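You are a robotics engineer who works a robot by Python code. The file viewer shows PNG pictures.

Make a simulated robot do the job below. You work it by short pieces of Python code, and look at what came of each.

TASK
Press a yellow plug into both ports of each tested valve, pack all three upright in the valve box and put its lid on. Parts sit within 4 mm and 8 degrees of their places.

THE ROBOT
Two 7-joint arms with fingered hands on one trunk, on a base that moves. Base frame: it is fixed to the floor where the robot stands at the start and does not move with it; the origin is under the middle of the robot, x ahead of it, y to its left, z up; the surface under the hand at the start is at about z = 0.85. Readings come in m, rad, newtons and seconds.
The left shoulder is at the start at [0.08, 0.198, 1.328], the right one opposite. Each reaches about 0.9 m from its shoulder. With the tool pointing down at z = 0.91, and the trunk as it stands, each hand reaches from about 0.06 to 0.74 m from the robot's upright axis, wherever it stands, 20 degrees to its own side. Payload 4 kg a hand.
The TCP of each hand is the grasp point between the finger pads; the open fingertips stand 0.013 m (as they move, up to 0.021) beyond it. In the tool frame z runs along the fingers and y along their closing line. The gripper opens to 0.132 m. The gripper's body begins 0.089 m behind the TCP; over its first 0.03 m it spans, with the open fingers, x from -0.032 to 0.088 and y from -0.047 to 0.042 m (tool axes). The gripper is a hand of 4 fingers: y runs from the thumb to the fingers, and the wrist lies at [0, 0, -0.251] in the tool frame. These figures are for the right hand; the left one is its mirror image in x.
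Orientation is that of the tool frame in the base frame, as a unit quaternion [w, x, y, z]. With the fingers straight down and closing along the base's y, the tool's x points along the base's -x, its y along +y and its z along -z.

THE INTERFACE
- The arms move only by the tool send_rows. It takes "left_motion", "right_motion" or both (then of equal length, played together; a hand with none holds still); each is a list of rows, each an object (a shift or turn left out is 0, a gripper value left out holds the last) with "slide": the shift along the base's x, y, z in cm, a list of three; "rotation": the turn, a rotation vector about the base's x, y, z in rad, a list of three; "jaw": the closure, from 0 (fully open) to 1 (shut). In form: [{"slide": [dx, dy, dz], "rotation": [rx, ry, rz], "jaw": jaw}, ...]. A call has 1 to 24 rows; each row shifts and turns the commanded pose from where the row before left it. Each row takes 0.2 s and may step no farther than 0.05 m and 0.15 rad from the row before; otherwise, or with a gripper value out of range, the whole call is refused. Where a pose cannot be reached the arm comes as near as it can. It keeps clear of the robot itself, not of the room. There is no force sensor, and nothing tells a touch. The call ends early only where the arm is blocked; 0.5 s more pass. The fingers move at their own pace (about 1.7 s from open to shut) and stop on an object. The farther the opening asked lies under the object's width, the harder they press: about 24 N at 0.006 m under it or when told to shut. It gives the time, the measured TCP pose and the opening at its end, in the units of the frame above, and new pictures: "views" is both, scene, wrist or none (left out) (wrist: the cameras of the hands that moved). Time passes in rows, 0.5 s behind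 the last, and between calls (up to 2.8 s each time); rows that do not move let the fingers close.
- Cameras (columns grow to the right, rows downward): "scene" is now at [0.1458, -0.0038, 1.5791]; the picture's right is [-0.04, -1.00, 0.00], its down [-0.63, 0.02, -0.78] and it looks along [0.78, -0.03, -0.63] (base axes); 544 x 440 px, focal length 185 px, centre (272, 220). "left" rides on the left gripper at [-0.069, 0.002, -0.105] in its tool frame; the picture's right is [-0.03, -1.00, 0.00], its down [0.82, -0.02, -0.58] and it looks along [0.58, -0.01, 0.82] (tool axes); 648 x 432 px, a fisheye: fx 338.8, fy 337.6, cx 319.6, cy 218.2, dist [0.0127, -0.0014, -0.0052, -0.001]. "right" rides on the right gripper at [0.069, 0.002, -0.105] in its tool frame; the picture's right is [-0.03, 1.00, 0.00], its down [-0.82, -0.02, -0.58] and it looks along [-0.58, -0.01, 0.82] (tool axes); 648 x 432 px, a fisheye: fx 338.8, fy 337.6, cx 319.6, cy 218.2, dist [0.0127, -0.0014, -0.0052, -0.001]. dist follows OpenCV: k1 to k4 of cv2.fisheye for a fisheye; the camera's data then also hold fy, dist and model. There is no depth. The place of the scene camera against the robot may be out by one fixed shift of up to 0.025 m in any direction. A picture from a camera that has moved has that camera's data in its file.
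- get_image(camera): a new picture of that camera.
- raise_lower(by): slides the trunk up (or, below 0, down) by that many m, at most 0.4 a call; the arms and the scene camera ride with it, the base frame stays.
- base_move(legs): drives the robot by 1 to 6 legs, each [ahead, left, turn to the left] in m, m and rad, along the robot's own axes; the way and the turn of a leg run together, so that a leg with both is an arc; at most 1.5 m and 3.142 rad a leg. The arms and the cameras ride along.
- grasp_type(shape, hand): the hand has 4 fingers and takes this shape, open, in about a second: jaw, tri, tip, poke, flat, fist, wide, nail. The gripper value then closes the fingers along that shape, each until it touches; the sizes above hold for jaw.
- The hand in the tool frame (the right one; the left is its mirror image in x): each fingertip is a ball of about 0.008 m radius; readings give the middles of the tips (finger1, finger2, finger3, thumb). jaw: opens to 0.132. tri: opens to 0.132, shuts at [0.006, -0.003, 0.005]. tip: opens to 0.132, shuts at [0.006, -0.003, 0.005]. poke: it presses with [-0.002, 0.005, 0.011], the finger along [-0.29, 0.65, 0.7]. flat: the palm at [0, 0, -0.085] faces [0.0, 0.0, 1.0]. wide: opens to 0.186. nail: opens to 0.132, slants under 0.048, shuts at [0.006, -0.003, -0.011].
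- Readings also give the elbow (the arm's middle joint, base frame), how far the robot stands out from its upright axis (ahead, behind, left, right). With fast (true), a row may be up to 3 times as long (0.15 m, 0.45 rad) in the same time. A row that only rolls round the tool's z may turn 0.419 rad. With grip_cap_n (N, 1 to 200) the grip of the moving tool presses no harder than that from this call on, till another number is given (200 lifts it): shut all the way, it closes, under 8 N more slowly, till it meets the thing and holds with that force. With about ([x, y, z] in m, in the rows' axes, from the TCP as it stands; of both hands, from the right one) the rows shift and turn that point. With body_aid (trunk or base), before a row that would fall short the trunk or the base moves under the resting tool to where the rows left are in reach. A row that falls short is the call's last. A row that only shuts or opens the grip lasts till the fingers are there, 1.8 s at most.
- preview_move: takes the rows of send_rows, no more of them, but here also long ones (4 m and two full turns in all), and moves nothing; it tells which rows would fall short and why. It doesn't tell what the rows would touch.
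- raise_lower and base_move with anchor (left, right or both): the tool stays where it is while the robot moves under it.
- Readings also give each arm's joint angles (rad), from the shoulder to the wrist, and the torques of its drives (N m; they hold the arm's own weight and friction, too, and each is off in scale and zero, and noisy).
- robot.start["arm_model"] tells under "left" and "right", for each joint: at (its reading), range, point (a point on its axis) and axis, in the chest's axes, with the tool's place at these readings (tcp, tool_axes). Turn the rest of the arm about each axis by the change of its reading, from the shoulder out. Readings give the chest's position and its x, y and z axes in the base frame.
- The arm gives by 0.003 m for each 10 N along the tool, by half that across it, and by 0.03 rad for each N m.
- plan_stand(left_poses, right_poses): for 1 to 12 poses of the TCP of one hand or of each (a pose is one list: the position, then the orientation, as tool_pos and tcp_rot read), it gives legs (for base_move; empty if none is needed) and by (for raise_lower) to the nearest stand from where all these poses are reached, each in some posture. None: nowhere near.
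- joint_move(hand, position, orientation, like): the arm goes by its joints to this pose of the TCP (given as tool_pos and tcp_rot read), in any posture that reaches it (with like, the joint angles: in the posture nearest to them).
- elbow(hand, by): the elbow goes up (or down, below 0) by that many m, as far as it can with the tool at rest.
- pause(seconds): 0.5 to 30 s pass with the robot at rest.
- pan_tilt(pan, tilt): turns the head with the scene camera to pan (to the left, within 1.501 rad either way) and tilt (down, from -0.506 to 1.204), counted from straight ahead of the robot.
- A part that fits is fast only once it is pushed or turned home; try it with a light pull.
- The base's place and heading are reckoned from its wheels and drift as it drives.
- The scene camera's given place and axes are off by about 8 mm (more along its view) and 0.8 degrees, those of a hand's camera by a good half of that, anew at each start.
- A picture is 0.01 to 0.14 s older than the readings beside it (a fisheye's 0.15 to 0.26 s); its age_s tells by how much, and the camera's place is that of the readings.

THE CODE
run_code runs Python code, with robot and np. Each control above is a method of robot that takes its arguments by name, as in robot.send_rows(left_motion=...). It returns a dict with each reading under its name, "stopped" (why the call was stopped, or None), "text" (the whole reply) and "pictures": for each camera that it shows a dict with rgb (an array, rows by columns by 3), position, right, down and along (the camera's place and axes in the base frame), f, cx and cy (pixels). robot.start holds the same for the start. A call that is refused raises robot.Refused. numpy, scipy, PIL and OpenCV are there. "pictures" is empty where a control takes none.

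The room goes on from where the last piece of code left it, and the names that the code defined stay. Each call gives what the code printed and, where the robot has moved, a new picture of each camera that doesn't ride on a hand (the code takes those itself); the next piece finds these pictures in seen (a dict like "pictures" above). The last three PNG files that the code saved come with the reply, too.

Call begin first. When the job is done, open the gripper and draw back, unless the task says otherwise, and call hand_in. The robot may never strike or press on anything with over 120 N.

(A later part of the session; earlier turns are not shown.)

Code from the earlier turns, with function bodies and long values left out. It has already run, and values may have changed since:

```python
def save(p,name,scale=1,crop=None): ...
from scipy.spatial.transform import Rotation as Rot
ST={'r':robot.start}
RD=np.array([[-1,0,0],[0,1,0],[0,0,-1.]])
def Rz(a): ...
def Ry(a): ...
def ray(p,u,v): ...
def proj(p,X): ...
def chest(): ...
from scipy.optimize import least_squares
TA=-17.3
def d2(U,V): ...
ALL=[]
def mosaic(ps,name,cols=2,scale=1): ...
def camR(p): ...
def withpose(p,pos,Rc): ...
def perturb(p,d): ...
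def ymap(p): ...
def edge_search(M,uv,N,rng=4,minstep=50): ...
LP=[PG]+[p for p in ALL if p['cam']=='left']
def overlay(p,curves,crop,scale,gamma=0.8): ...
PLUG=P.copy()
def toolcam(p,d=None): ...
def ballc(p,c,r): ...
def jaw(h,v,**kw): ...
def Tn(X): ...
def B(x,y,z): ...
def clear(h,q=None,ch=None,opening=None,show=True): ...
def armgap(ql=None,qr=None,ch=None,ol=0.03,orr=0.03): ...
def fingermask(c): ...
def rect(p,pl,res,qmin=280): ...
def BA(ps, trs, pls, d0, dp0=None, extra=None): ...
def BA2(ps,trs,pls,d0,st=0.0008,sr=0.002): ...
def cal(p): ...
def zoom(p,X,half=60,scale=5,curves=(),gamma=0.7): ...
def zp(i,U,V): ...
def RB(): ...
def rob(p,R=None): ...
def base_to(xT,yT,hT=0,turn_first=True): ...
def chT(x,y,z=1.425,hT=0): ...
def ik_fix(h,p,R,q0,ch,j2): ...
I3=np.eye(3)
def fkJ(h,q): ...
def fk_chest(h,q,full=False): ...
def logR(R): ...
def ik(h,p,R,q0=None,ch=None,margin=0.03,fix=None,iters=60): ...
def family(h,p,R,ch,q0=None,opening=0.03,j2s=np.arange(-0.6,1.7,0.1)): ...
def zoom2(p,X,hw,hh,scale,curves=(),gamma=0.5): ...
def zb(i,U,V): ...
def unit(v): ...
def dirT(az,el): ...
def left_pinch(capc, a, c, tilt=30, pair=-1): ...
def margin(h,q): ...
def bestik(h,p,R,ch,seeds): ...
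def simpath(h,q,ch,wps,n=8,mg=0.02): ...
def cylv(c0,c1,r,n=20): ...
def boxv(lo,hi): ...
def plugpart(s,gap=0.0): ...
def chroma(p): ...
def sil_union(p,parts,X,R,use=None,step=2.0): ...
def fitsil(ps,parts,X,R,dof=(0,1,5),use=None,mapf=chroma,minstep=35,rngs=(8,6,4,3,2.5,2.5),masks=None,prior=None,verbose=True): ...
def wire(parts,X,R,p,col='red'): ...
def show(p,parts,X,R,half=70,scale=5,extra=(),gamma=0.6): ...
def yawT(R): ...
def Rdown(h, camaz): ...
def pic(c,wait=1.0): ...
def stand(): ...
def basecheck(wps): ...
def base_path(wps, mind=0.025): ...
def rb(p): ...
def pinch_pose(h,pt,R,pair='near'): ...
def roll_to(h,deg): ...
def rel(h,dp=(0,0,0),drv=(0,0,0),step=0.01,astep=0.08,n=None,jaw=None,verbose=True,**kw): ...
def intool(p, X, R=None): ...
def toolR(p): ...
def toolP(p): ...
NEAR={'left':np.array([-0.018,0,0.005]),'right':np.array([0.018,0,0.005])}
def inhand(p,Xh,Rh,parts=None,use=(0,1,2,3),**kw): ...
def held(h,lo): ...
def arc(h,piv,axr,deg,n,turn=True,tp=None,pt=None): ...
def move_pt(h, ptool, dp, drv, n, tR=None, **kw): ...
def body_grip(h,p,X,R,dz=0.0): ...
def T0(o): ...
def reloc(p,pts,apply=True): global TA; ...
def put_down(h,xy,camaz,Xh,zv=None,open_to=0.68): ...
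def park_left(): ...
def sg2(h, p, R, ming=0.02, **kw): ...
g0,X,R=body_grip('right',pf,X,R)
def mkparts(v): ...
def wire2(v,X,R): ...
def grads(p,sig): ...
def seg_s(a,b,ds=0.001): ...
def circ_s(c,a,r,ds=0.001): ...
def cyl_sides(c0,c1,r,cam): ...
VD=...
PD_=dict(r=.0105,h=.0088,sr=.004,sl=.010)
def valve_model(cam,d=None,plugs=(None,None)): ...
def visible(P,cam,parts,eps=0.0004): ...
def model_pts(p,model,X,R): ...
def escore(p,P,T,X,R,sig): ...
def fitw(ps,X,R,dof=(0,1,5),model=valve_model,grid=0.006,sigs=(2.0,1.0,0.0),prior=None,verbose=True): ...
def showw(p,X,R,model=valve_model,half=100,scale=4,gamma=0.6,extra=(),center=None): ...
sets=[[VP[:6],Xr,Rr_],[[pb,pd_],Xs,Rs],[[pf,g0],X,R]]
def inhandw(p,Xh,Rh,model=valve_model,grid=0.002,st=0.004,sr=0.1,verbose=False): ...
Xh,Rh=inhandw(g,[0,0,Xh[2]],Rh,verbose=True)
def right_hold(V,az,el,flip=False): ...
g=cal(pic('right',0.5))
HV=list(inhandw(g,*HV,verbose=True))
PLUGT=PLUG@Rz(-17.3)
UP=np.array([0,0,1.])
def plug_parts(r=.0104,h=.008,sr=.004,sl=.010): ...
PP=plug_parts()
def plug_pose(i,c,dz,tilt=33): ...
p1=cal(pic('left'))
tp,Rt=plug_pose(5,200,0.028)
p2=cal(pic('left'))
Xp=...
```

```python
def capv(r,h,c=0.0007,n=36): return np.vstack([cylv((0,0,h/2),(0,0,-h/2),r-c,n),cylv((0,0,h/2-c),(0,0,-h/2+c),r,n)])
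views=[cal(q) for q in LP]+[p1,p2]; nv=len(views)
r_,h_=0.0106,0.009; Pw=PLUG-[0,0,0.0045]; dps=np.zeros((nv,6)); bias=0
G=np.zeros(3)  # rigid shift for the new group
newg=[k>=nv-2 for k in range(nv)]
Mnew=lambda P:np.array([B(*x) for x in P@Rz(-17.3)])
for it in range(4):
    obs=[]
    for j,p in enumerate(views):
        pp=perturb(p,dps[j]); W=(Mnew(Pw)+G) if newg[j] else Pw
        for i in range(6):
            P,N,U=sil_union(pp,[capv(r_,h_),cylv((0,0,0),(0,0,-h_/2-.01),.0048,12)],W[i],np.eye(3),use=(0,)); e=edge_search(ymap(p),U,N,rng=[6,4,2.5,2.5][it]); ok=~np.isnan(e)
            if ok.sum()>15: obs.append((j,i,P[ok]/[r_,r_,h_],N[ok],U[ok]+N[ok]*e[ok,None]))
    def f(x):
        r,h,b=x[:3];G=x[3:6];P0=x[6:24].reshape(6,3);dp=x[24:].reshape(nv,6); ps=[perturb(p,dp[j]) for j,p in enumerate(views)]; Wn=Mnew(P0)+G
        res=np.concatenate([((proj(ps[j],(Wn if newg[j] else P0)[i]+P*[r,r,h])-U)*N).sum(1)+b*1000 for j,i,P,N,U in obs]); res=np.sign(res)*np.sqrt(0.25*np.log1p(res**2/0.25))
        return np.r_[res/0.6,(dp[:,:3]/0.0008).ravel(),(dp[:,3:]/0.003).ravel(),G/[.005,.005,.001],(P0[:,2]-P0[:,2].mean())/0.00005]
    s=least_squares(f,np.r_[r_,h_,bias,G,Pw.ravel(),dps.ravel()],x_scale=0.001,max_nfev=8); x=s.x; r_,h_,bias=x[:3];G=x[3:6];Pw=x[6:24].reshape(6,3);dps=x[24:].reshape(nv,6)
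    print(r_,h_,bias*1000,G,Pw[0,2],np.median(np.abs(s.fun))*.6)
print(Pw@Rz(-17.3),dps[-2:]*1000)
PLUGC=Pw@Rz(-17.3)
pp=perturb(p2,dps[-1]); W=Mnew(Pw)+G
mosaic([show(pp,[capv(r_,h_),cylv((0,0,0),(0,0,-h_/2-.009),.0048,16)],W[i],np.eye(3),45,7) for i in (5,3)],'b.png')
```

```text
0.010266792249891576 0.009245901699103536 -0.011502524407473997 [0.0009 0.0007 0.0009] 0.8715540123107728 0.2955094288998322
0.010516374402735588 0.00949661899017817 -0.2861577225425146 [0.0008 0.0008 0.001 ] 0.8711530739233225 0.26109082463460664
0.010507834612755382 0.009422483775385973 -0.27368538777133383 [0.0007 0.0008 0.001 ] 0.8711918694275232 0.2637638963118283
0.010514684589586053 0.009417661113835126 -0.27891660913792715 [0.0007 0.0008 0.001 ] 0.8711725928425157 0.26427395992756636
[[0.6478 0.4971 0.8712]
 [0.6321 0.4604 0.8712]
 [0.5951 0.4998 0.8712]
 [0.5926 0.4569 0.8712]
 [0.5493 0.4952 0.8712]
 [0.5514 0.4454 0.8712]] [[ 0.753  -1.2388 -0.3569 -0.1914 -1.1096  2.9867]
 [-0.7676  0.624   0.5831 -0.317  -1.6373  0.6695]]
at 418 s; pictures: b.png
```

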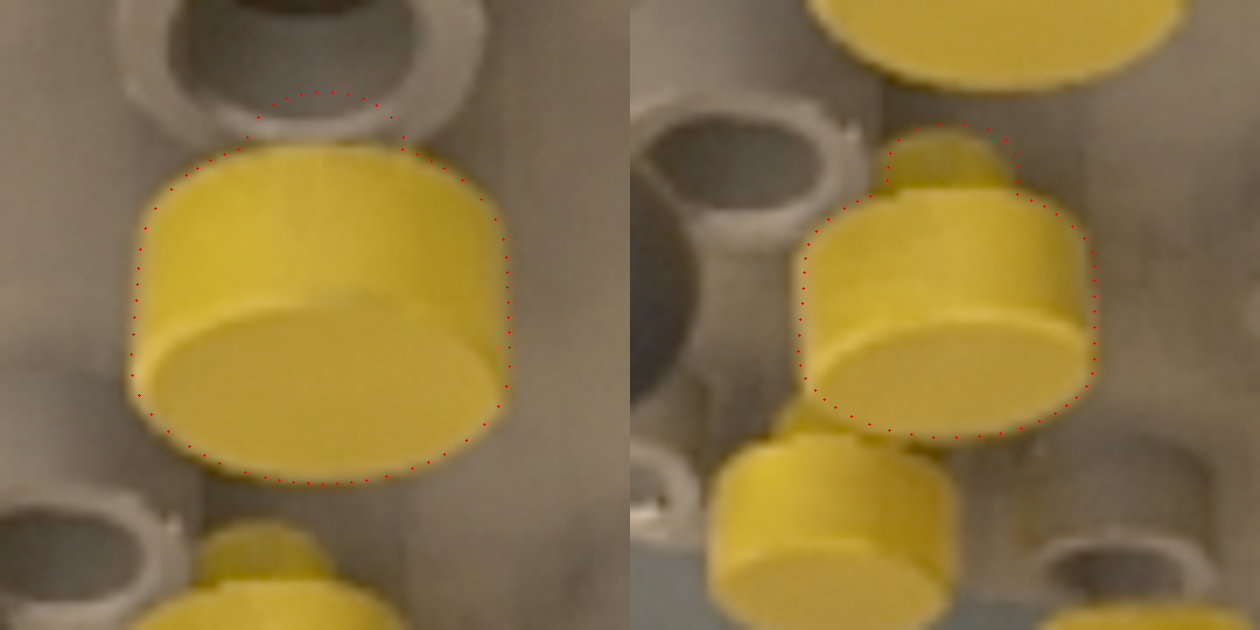

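```python
PD_.update(r=.0105,h=.0095,sr=.0049,sl=.009)
PP=[capv(.0105,.0095),cylv((0,0,0),(0,0,-.00475-.009),.0049,16)]
def fit_plug(p,X,R=np.eye(3),dof=(0,1,2),z0=None,use=(0,),rngs=(10,6,4,2.5,2.5),mask=None,pri=None):
    X=np.array(X,float);R=np.array(R);dof=list(dof);X0=X.copy();R0=R.copy()
    for rng in rngs:
        P,N,U=sil_union(p,PP,X,R,use,step=1.5); e=edge_search(ymap(p),U,N,rng=rng,minstep=45); ok=~np.isnan(e)
        if mask is not None: ok&=mask(P,U)
        P,N,U=P[ok],N[ok],U[ok]+N[ok]*e[ok,None]
        def ap(x):
            d=np.zeros(6);d[dof]=x; return X+d[:3],Rot.from_rotvec(d[3:]).as_matrix()@R
        def f(x):
            X2,R2=ap(x); r=((proj(p,P@R2.T+X2)-U)*N).sum(1)-0.28; sc=max(0.5,rng/5); r=np.sign(r)*sc*np.sqrt(np.log1p((r/sc)**2))
            return np.r_[r,[] if z0 is None else [(X2[2]-z0)/0.0008],[] if pri is None else pri(X2,R2)]
        s=least_squares(f,np.zeros(len(dof)),x_scale=[0.001 if i<3 else 0.02 for i in dof]); X,R=ap(s.x)
    print('plug fit n',len(P),'med',np.median(np.abs(s.fun)).round(2)); return X,R
ZP=0.872
Xp,_=fit_plug(p2,B(*PLUGC[5]),z0=ZP); print(Tn(Xp))
d=toolR(p2)@(intool(p2,Xp)-NEAR['left']); print(d)
rel('left',[d[0],d[1],d[2]+0.014],step=0.008)
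p3=cal(pic('left',0.5)); Xp,_=fit_plug(p3,Xp,z0=ZP); d=toolR(p3)@(intool(p3,Xp)-NEAR['left']); print(Tn(Xp),d)
rel('left',[d[0],d[1],d[2]+0.0005],step=0.005)
p4=cal(pic('left',0.5)); Xp,_=fit_plug(p4,Xp,z0=ZP); d=toolR(p4)@(intool(p4,Xp)-NEAR['left']); print(Tn(Xp),d)
tips=lambda p:[(ballc(p,toolP(p)+toolR(p)@np.array(t),0.008),'cyan') for t in p['r'][p['cam']+'_fingertips']]
save(show(p4,PP,Xp,np.eye(3),110,5,extra=tips(p4)),'a.png')
```

```text
plug fit n 85 med 0.28
[0.5508 0.447  0.8718]
[ 0.0017 -0.0001 -0.0258]
left T [0.5644 0.4508 0.899 ] moved-cmd mm [ 0.5 -0.3 -1.1] open 0.0311 t 419.1
plug fit n 82 med 0.34
[0.5515 0.4469 0.8714] [ 0.0003 -0.0003 -0.0134]
left T [0.5648 0.45   0.8878] moved-cmd mm [ 0.1 -0.5  1.6] open 0.0311 t 420.5
plug fit n 74 med 0.36
[0.552  0.4476 0.8715] [ 0.0007  0.0007 -0.0018]
at 421 s; pictures: scene, a.png
```

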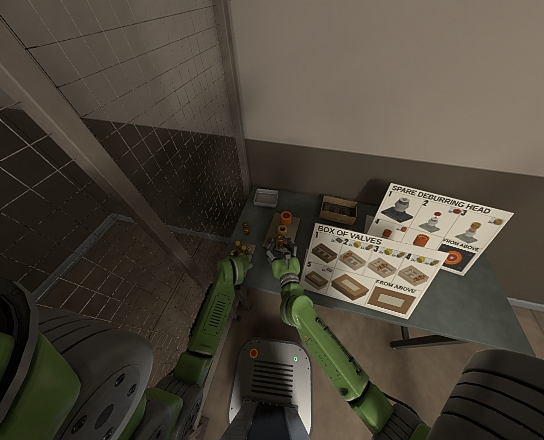

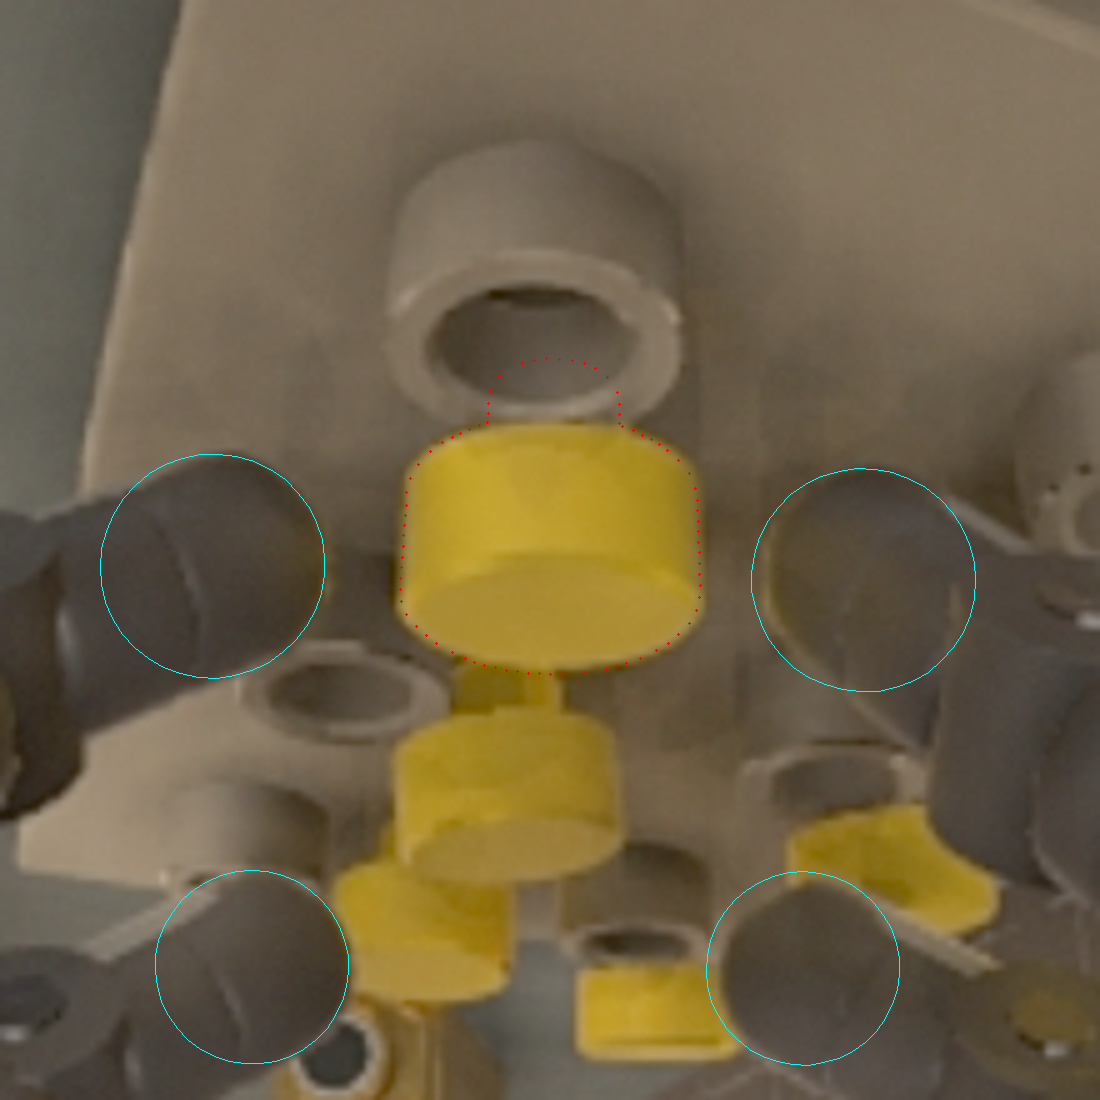

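```python
rel('left',[d[0]*0.8,d[1]*0.3,d[2]+0.0003])
jaw('left',1.0,grip_cap_n=6); p5=cal(pic('left',1.0)); print(p5['r']['left_fingertips'])
jaw('left',1.0,grip_cap_n=200); p6=cal(pic('left',1.0)); print(p6['r']['left_fingertips'])
rel('left',[0,0,0.02],step=0.005); p7=cal(pic('left',0.5)); print(p7['r']['left_fingertips'])
mosaic([q['rgb'][80:220,230:410] for q in (p5,p6,p7)],'a.png',cols=3,scale=2.8)
```

```text
left T [0.5642 0.4523 0.8854] moved-cmd mm [-0.4  2.2 -1.3] open 0.0311 t 421.7
left jaw 1.0 open 0.0165 [[-0.0178, 0.0177, 0.0048], [0.0182, 0.01, 0.0054], [0.0186, -0.0133, 0.0054], [-0.0179, -0.0168, 0.0045]]
[[-0.018, 0.0153, 0.0041], [0.0177, 0.0053, 0.0051], [0.0187, -0.0067, 0.0043], [-0.0179, -0.0168, 0.0045]]
left jaw 1.0 open 0.0107 [[-0.0171, 0.0138, 0.0045], [0.0186, 0.0039, 0.0054], [0.0183, -0.0054, 0.0049], [-0.0183, -0.0152, 0.0039]]
[[-0.0171, 0.0138, 0.0045], [0.0179, 0.0049, 0.0053], [0.018, -0.006, 0.0049], [-0.0179, -0.0156, 0.0039]]
left T [0.5658 0.4509 0.9074] moved-cmd mm [ 1.2 -1.8  2.1] open 0.0106 t 426.8
[[-0.0171, 0.0138, 0.0045], [0.0179, 0.0049, 0.0053], [0.018, -0.006, 0.0049], [-0.0179, -0.0156, 0.0039]]
at 427 s; pictures: scene, a.png
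```

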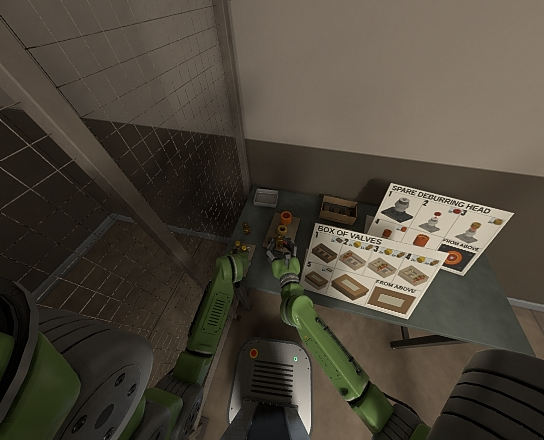

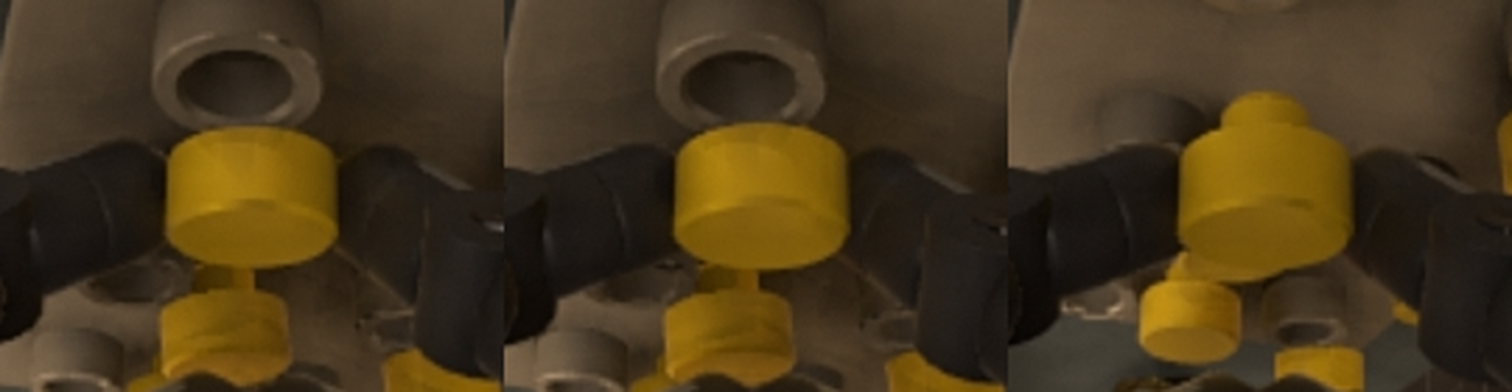

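```python
def plug_model(cam,d=None):
    d=d or PD_; r,h,sr,sl=d['r'],d['h'],d['sr'],d['sl']; c=0.0005
    E=[circ_s((0,0,h/2-c*0.5),(0,0,1),r-c*0.5,0.0005),circ_s((0,0,-h/2+c*0.5),(0,0,1),r-c*0.5,0.0005),circ_s((0,0,-h/2-sl),(0,0,1),sr-0.001,0.0005)]
    for q in cyl_sides((0,0,h/2),(0,0,-h/2),r,cam)+cyl_sides((0,0,-h/2),(0,0,-h/2-sl+.001),sr,cam): E+=[q,q]
    return np.vstack([e[0] for e in E]),np.vstack([e[1] for e in E]),[capv(r,h,c),cylv((0,0,0),(0,0,-h/2-sl),sr-.0005,16)]
HP=list(intool(p4,Xp,np.eye(3))); HP[0]=NEAR['left'].copy()
rel('left',[0,0,0.06],step=0.02)
V=B(0.60,0.36,0.96); a=dirT(25,78)
def cdir(caz,a): c=dirT(caz,0); return unit(c-a*(c@a))
tp,Rt=left_pinch(B(0.60,0.42,1.07),a,cdir(145,a),33); sg2('left',tp,Rt,step=0.025,astep=0.1)
g=cal(pic('left',0.5)); tc=toolcam(g); print(g['r']['left_fingertips'],ST['r']['left_joint angles'])
Xh,Rh=fit_plug(tc,HP[0],HP[1],dof=range(6),use=(0,1),rngs=(5,3,2.5,2.5),pri=lambda X,R:np.r_[logR(R@HP[1].T)/0.1,(X-NEAR['left'])/0.002]); print(Xh*1000,Rh[:,2],HP[1][:,2])
X2,R2=inhandw(g,Xh,Rh,model=plug_model,grid=0,verbose=True); print(X2*1000,R2[:,2])
mosaic([show(tc,PP,Xh,Rh,50,6.5),showw(tc,X2,R2,plug_model,50,6.5)],'a.png')
```

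```text
left T [0.5653 0.4499 0.964 ] moved-cmd mm [-0.8 -0.8 -3.2] open 0.0106 t 428.5
left at [0.709  0.2164 1.084 ] err mm [1.9385 2.8931 1.574 ] ang 0.47 open 0.0106 t 430.9
left {'fence': (0.016, 'wrist')}
[[-0.0171, 0.0138, 0.0045], [0.0179, 0.0049, 0.0053], [0.018, -0.006, 0.0049], [-0.0179, -0.0156, 0.0039]] [0.155, -0.182, 0.848, 1.548, 2.58, 2.621, -0.103]
plug fit n 79 med 0.35
[-18.9945  -0.8244   4.347 ] [ 0.5307  0.0089 -0.8475] [ 0.5484  0.0045 -0.8362]
score 0.321
[-20.223   -1.074    1.2544] [ 0.5924  0.0467 -0.8043]
at 431 s; pictures: scene, a.png
```

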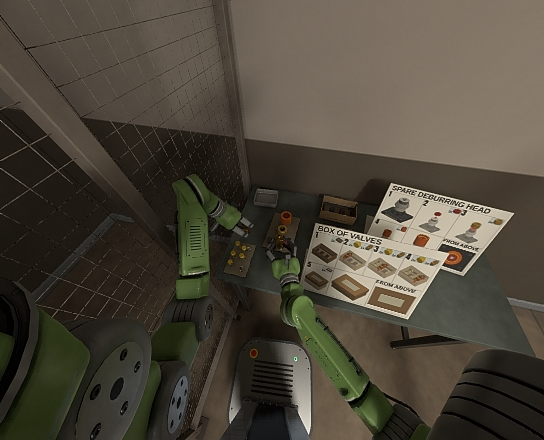

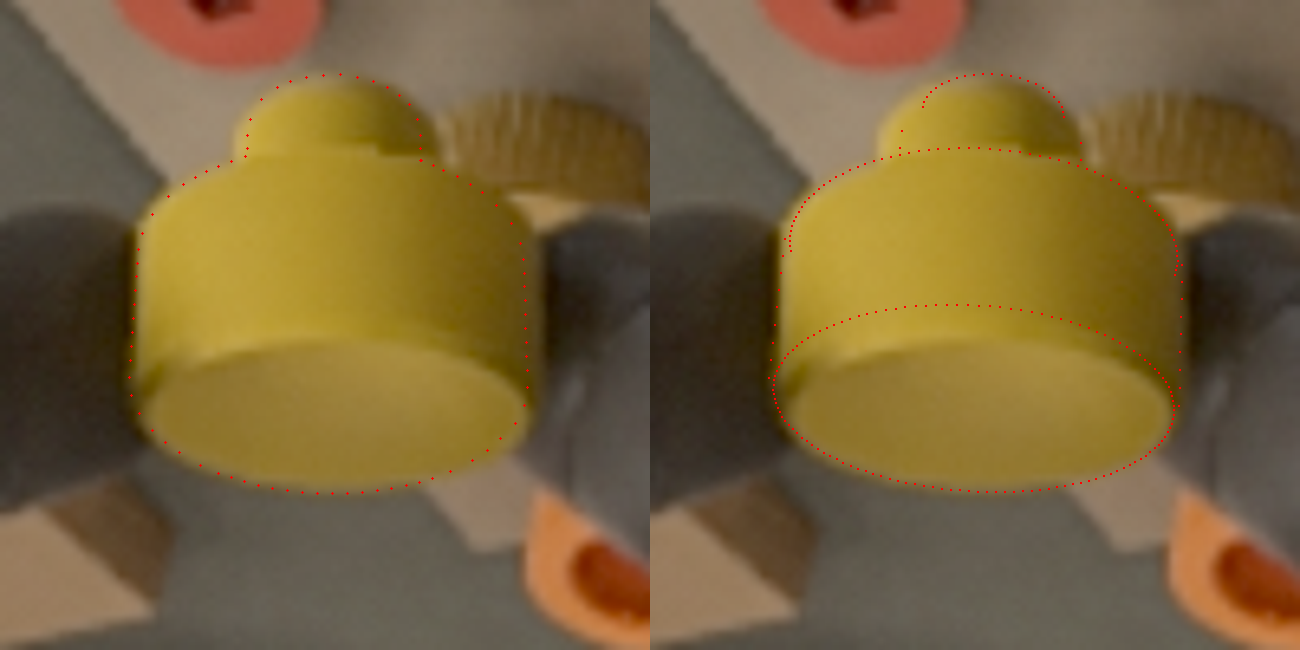

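```python
tp,Rt=right_hold(V,25,-12); sg2('right',tp,Rt,ming=0.012,step=0.02)
tp,Rt=left_pinch(V+a*0.075,a,cdir(150,a),33); sg2('left',tp,Rt,ming=0.008,step=0.02,astep=0.1)
print(armgap(ol=0.015,orr=0.025),ST['r']['left_joint angles'],ST['r']['right_joint angles'],ST['r']['chest position'])
gl=cal(pic('left')); gr=cal(pic('right',0))
save(gl,'a.png',2); save(gr,'b.png',2)
```

```text
right at [0.6793 0.1669 0.9611] err mm [2.8101 0.3804 0.5462] ang 0.34 open 0.0251 t 433.0
right {'head': (0.018, 'finger')}
left at [0.7042 0.1575 1.0441] err mm [-1.1416 -1.494  -1.4984] ang 0.79 open 0.0104 t 434.3
left {}
(0.037, 'finger', 'finger') [-0.03, -0.15, 0.658, 1.644, 2.69, 2.335, 0.265] [-0.935, -0.274, 0.194, 1.503, 1.527, 0.737, -0.215] [0.1924, 0.1493, 1.4263]
at 435 s; pictures: scene, a.png, b.png
```

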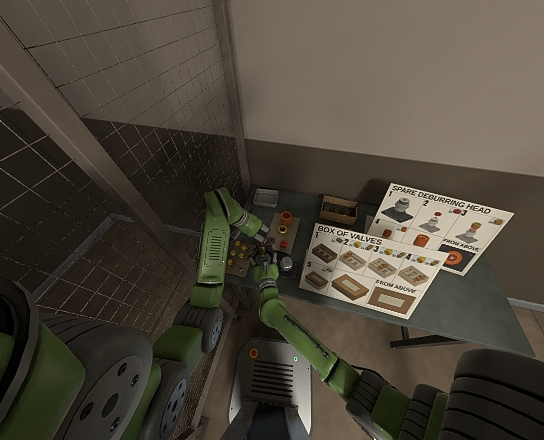

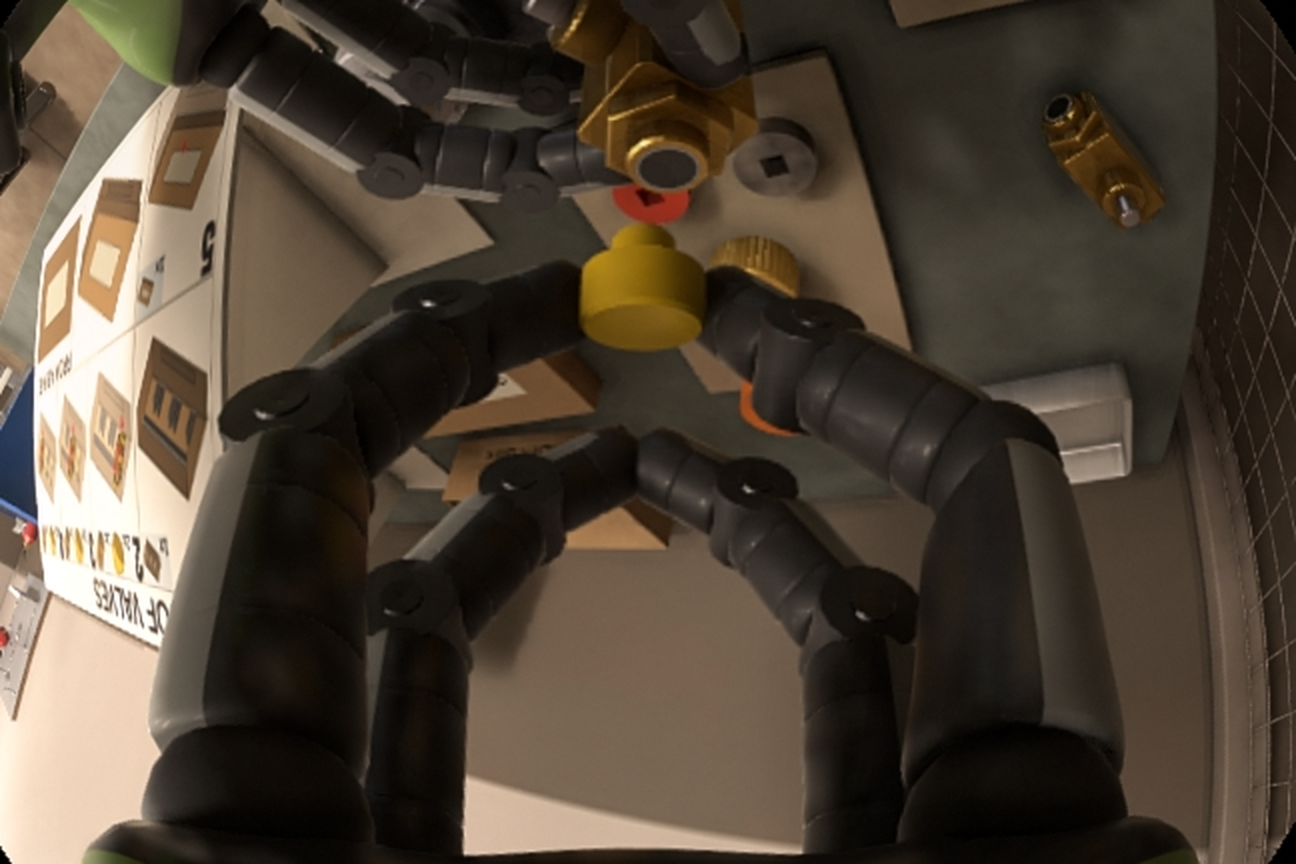

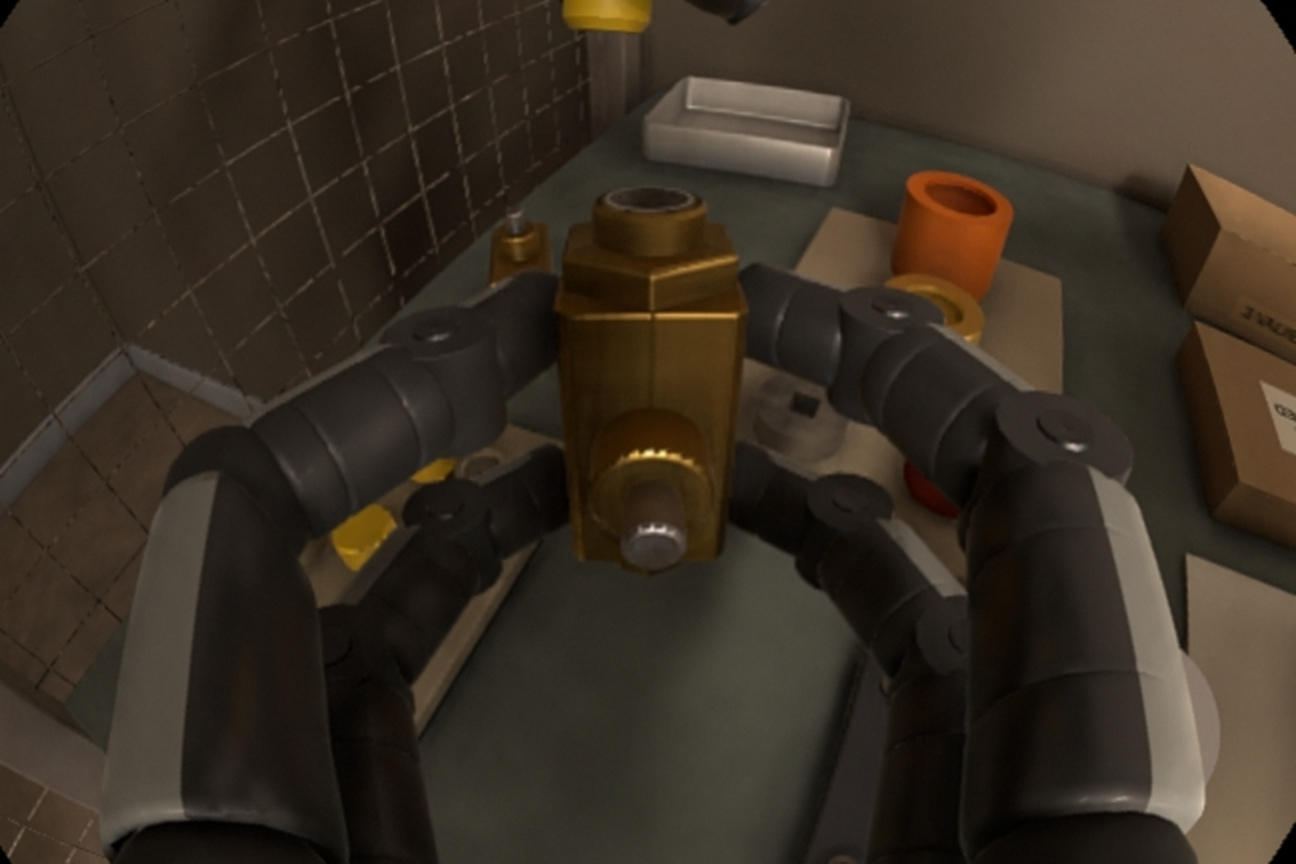

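```python
PD_.update(r=.011,h=.010,sr=.0055,sl=.008)
PP=[capv(.011,.010,.001),np.vstack([cylv((0,0,0),(0,0,-.005-.0065),.0055,20),cylv((0,0,0),(0,0,-.005-.008),.004,20)])]
def plug_model(cam,d=None):
    d=d or PD_; r,h,sr,sl=d['r'],d['h'],d['sr'],d['sl']; c=0.001
    E=[circ_s((0,0,h/2),(0,0,1),r-c,0.0005),circ_s((0,0,-h/2+c*0.3),(0,0,1),r-c*0.3,0.0005),circ_s((0,0,-h/2-sl),(0,0,1),sr-0.0012,0.0005)]
    for q in cyl_sides((0,0,h/2-c),(0,0,-h/2),r,cam)+cyl_sides((0,0,-h/2),(0,0,-h/2-sl+.0015),sr,cam): E+=[q,q,q]
    return np.vstack([e[0] for e in E]),np.vstack([e[1] for e in E]),[capv(r,h,c),cylv((0,0,0),(0,0,-h/2-sl),sr-.0012,16)]
HP=[Xh,Rh]
HP=list(inhandw(gl,Xh,Rh,model=plug_model,grid=0,verbose=True,st=0.002,sr=0.05)); print(HP[0]*1000,HP[1][:,2])
HV=list(inhandw(gr,*HV,grid=0,verbose=True)); print(HV[0]*1000)
def world(p,H): return toolP(p)+toolR(p)@H[0],toolR(p)@H[1]
Xv,Rv=world(gr,HV); Xp,Rp=world(gl,HP)
port=Xv+Rv[:,0]*0.037; print(proj(gl,port),d2(668,167))
# slide onto the seen port first, then refine
w=ray(gl,*d2(668,167)); port2=gl['position']+w*((port-gl['position'])@w); Xv0=Xv+port2-port
X2,R2=fitw([gl],Xv0,Rv,dof=range(6),grid=0,sigs=(1.0,0.0,0.0),prior=lambda X,R:0.01*(np.sum((logR(R@Rv.T)/0.03)**2)+np.sum(((X-Xv0)/0.006)**2))); print((X2-Xv)*1000,np.degrees(logR(R2@Rv.T)))
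mosaic([showw(gl,X2,R2,half=60,scale=5.5,center=port2),showw(gl,Xp,Rp,plug_model,60,5.5)],'a.png')
tip=Xp-Rp[:,2]*0.013; print('tip-port in valve frame',R2.T@(tip-X2-R2[:,0]*0.037)*1000,'axis',R2.T@Rp[:,2])
```

```text
score 0.372
[-18.9843  -1.0773   4.2561] [ 0.5915  0.0073 -0.8062]
score 0.329
[-0.215   1.2241  2.3635]
[[325.4141  79.6526]] (333.75, 83.25)
score 0.301
[ 4.9611 -0.7455 -2.1879] [ 0.0434 -0.282   0.1307]
tip-port in valve frame [22.3371  1.2097  6.155 ] axis [ 0.9987 -0.0398 -0.0312]
at 435 s; pictures: a.png
```

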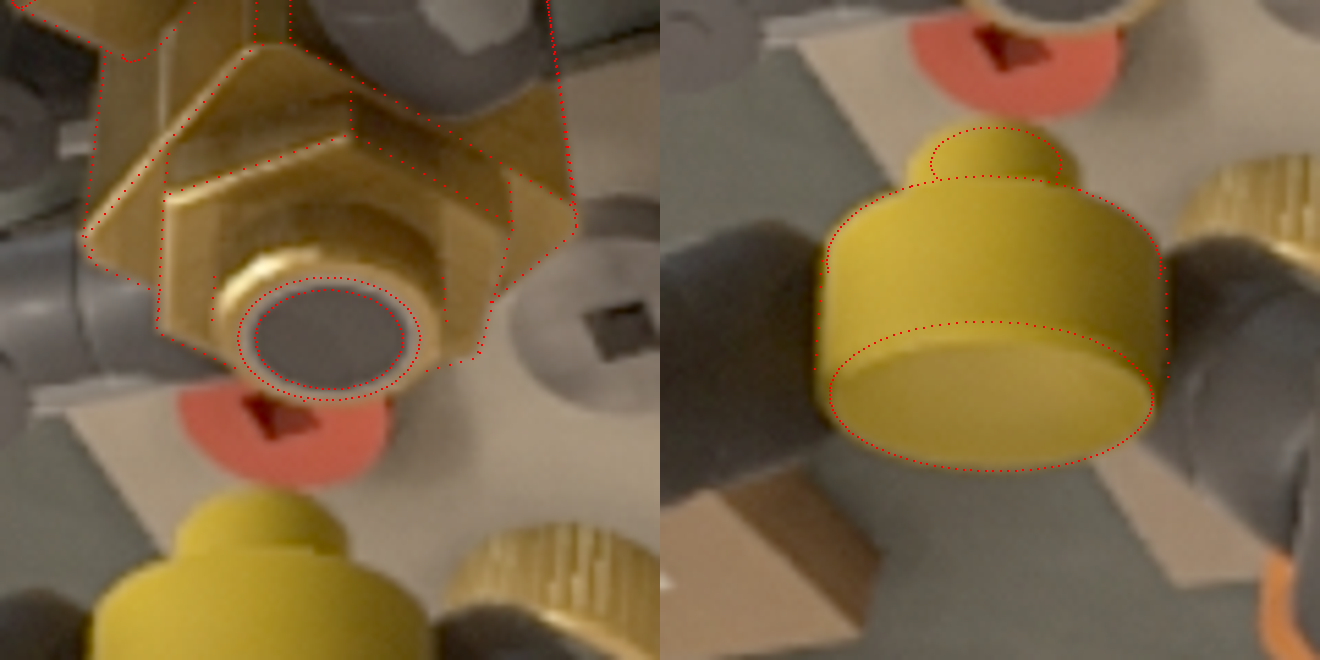

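```python
rel('left',R2@[0,-0.0012,-0.0062]); rel('left',R2@[-0.014,0,0],step=0.007)
gl=cal(pic('left')); gr=cal(pic('right',0))
save(overlay(gr,[],(250,0,400,150),7),'a.png'); save(overlay(gl,[],(250,45,400,195),7),'b.png')
```

```text
left T [0.6342 0.3604 1.0428] moved-cmd mm [ 1.  -1.6 -0.1] open 0.0103 t 436.0
left T [0.6293 0.3594 1.0301] moved-cmd mm [-2.2  0.6  1. ] open 0.0101 t 437.1
at 438 s; pictures: scene, a.png, b.png
```

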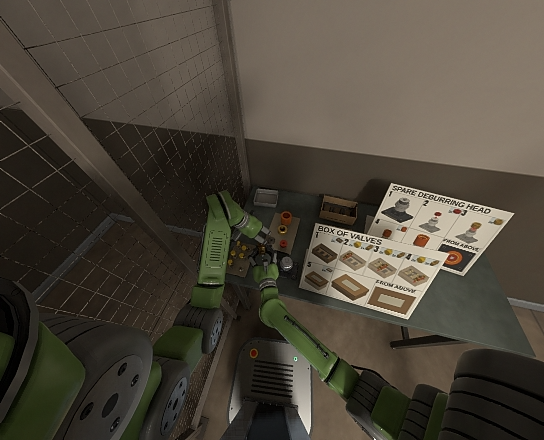

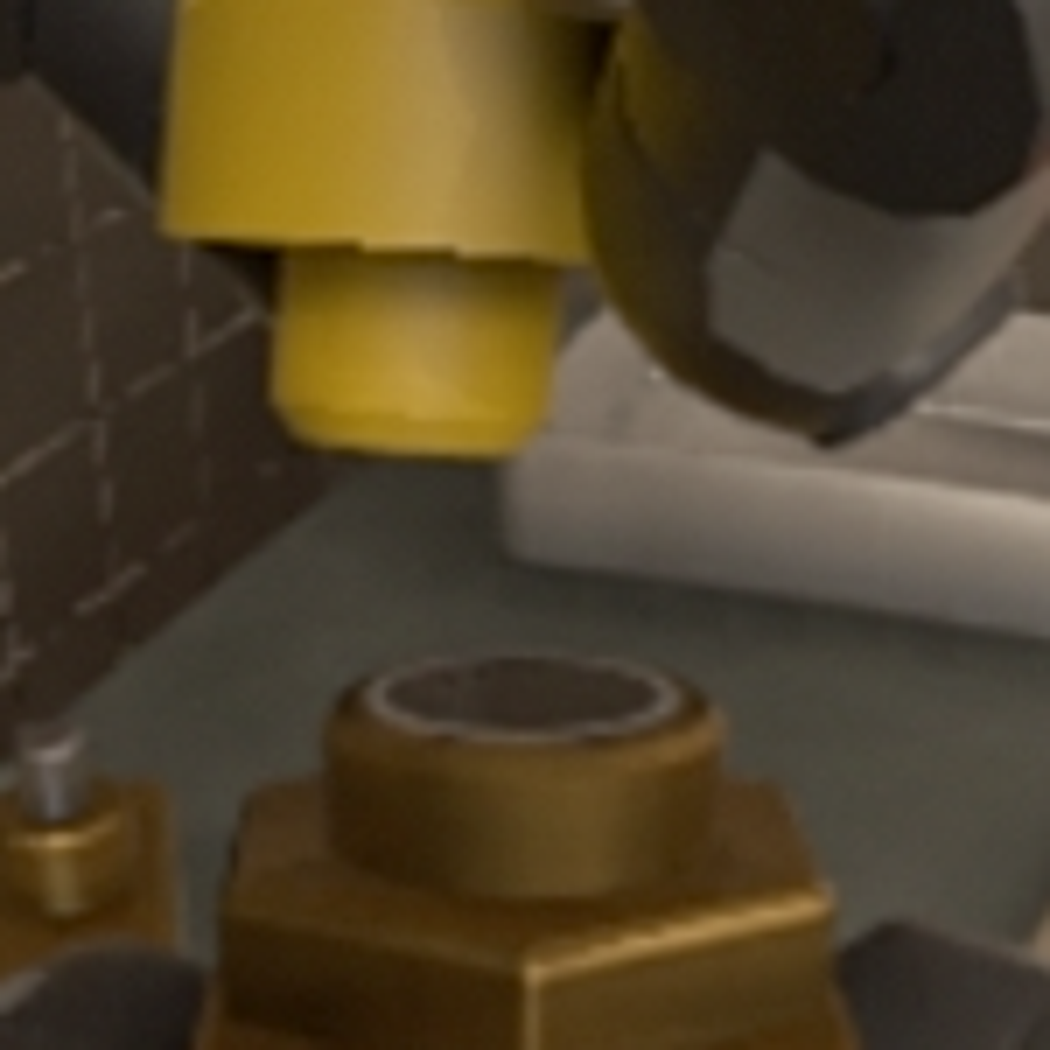

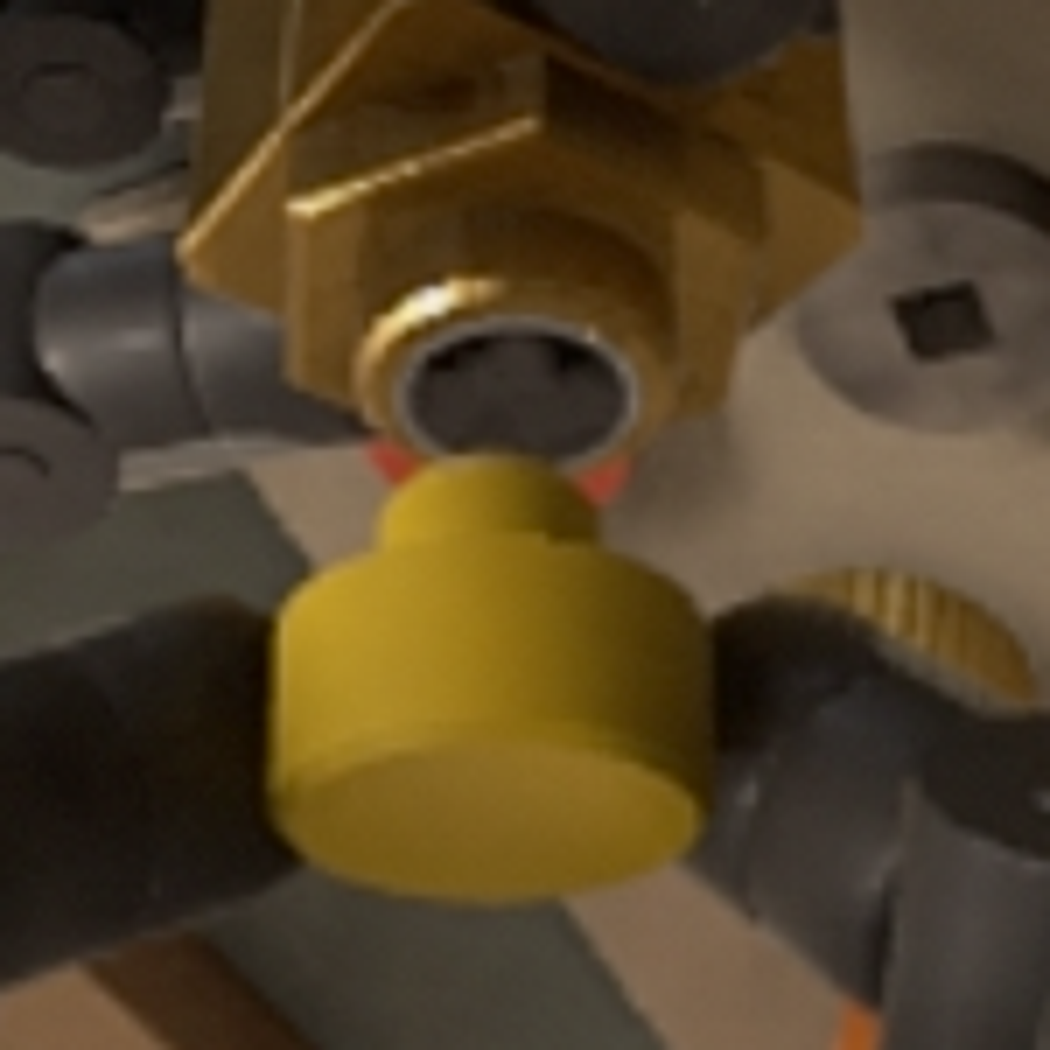

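```python
VD.update(p1=.006,p2=.007)
def valve_in(p,X0,R0,model=valve_model,grid=True,sr=0.03,st=0.006):
    X0=np.array(X0)
    if grid:
        M=model_pts(p,model,X0,R0); best=(-1,None)
        for u in np.arange(-6,6.1,1.0):
            for v in np.arange(-6,6.1,1.0):
                d=(p['right']*u+p['down']*v)*0.001; s=escore(p,*M,X0+d,R0,1.5)
                if s>best[0]: best=(s,d)
        X0=X0+best[1]
    return fitw([p],X0,R0,dof=range(6),model=model,grid=0,sigs=(1.0,0.0,0.0),prior=lambda X,R:0.01*(np.sum((logR(R@R0.T)/sr)**2)+np.sum(((X-X0)/st)**2)))
def to_obj(p,X,R): return withpose(p,R.T@(p['position']-X),R.T@camR(p))
DV=X2-Xv
Xr_,Rr2=valve_in(gr,*world(gr,HV),grid=False)
Xl_,Rl2=valve_in(gl,Xr_+DV,Rr2); print('left-vs-right valve',(Xl_-Xr_)*1000,np.degrees(logR(Rl2@Rr2.T)))
cr=to_obj(gr,Xr_,Rr2); cl=to_obj(gl,Xl_,Rl2); print(cr['position'],cl['position'])
def z7(U,V,x0,y0): return (x0+U/7-0.5,y0+V/7-0.5)
# cap top centre is out of the right picture; use the cap's lower rim centre (right) and top face centre (left) with the stem tip
Xp,Rp=world(gl,HP); Xq,Rq=Rl2.T@(Xp-Xl_),Rl2.T@Rp; print('from left only',Xq*1000,Rq[:,2])
mosaic([showw(cr,Xq,Rq,plug_model,60,5.5),showw(cl,Xq,Rq,plug_model,60,5.5),showw(cr,np.zeros(3),I3,half=60,scale=5.5,center=[.037,0,0]),showw(cl,np.zeros(3),I3,half=60,scale=5.5,center=[.037,0,0])],'a.png')
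```

```text
score 0.319
score 0.318
left-vs-right valve [ 5.2628  0.5203 -2.6972] [-0.0818  0.0375  0.2886]
[0.0652 0.0018 0.1013] [0.1234 0.0827 0.0567]
from left only [59.6769 -0.1216  0.7661] [ 0.9988 -0.0432 -0.0214]
at 438 s; pictures: a.png
```

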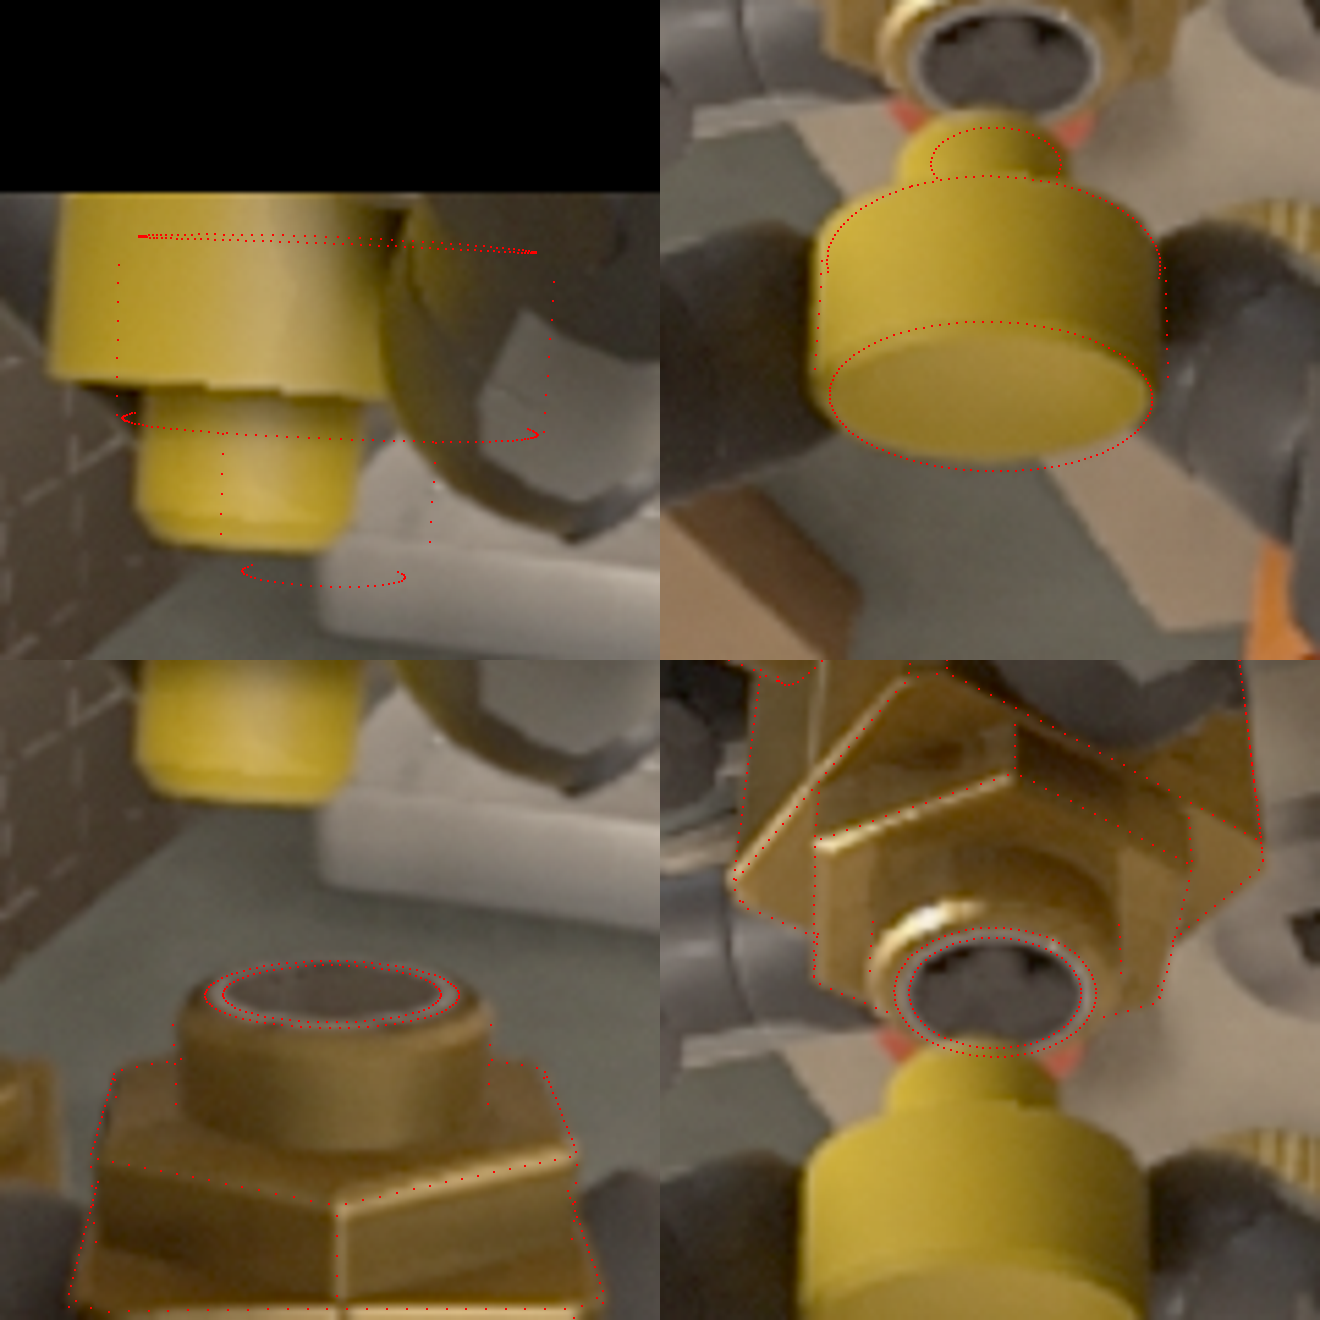

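```python
Xq2,Rq2=fitw([cr,cl],Xq+[0.0025,0.0043,0.002],Rq,dof=range(6),model=plug_model,grid=0,sigs=(2.0,1.0,0.0))
for rep in range(3):
    for k in ('r','h','sr','sl'):
        best=(-1,)
        for dv in (-8e-4,-4e-4,0,4e-4,8e-4):
            d=dict(PD_);d[k]+=dv; m=lambda cam:plug_model(cam,d)
            X_,R_=fitw([cr,cl],Xq2,Rq2,dof=(0,1,2,4,5),model=m,grid=0,sigs=(0.0,),verbose=False); sc=sum(escore(p,*model_pts(p,m,X_,R_),X_,R_,0.0) for p in (cr,cl))
            if sc>best[0]: best=(sc,d[k],X_,R_)
        PD_[k]=best[1];Xq2,Rq2=best[2:]
    print(PD_,best[0],Xq2*1000,Rq2[:,2])
Xt,Rt_=intool(gl,Xl_+Rl2@Xq2,Rl2@Rq2); print('in tool',Xt*1000,Rt_[:,2],gl['r']['left_fingertips'])
mosaic([showw(cr,Xq2,Rq2,plug_model,60,5.5),showw(cl,Xq2,Rq2,plug_model,60,5.5)],'a.png')
mosaic([q['rgb'][90:200,250:400] for q in (p7,g,ALL[-4],gl)],'b.png',cols=2,scale=4.4)
```

```text
score 0.358
{'r': 0.0106, 'h': 0.0104, 'sr': 0.0055, 'sl': 0.0076} 0.7763473689104965 [61.7513  3.1422  3.438 ] [ 0.9898 -0.108  -0.0928]
{'r': 0.0106, 'h': 0.0104, 'sr': 0.0055, 'sl': 0.0076} 0.7763799996007994 [61.7407  3.1374  3.4381] [ 0.9897 -0.1087 -0.0935]
{'r': 0.0106, 'h': 0.0104, 'sr': 0.0055, 'sl': 0.0076} 0.7763799996007994 [61.7407  3.1374  3.4381] [ 0.9897 -0.1087 -0.0935]
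in tool [-21.3377  -0.6179   0.2224] [ 0.6651 -0.0173 -0.7466] [[-0.0171, 0.0138, 0.0045], [0.0179, 0.0049, 0.0053], [0.018, -0.006, 0.0049], [-0.0196, -0.0148, 0.0035]]
at 438 s; pictures: a.png, b.png
```

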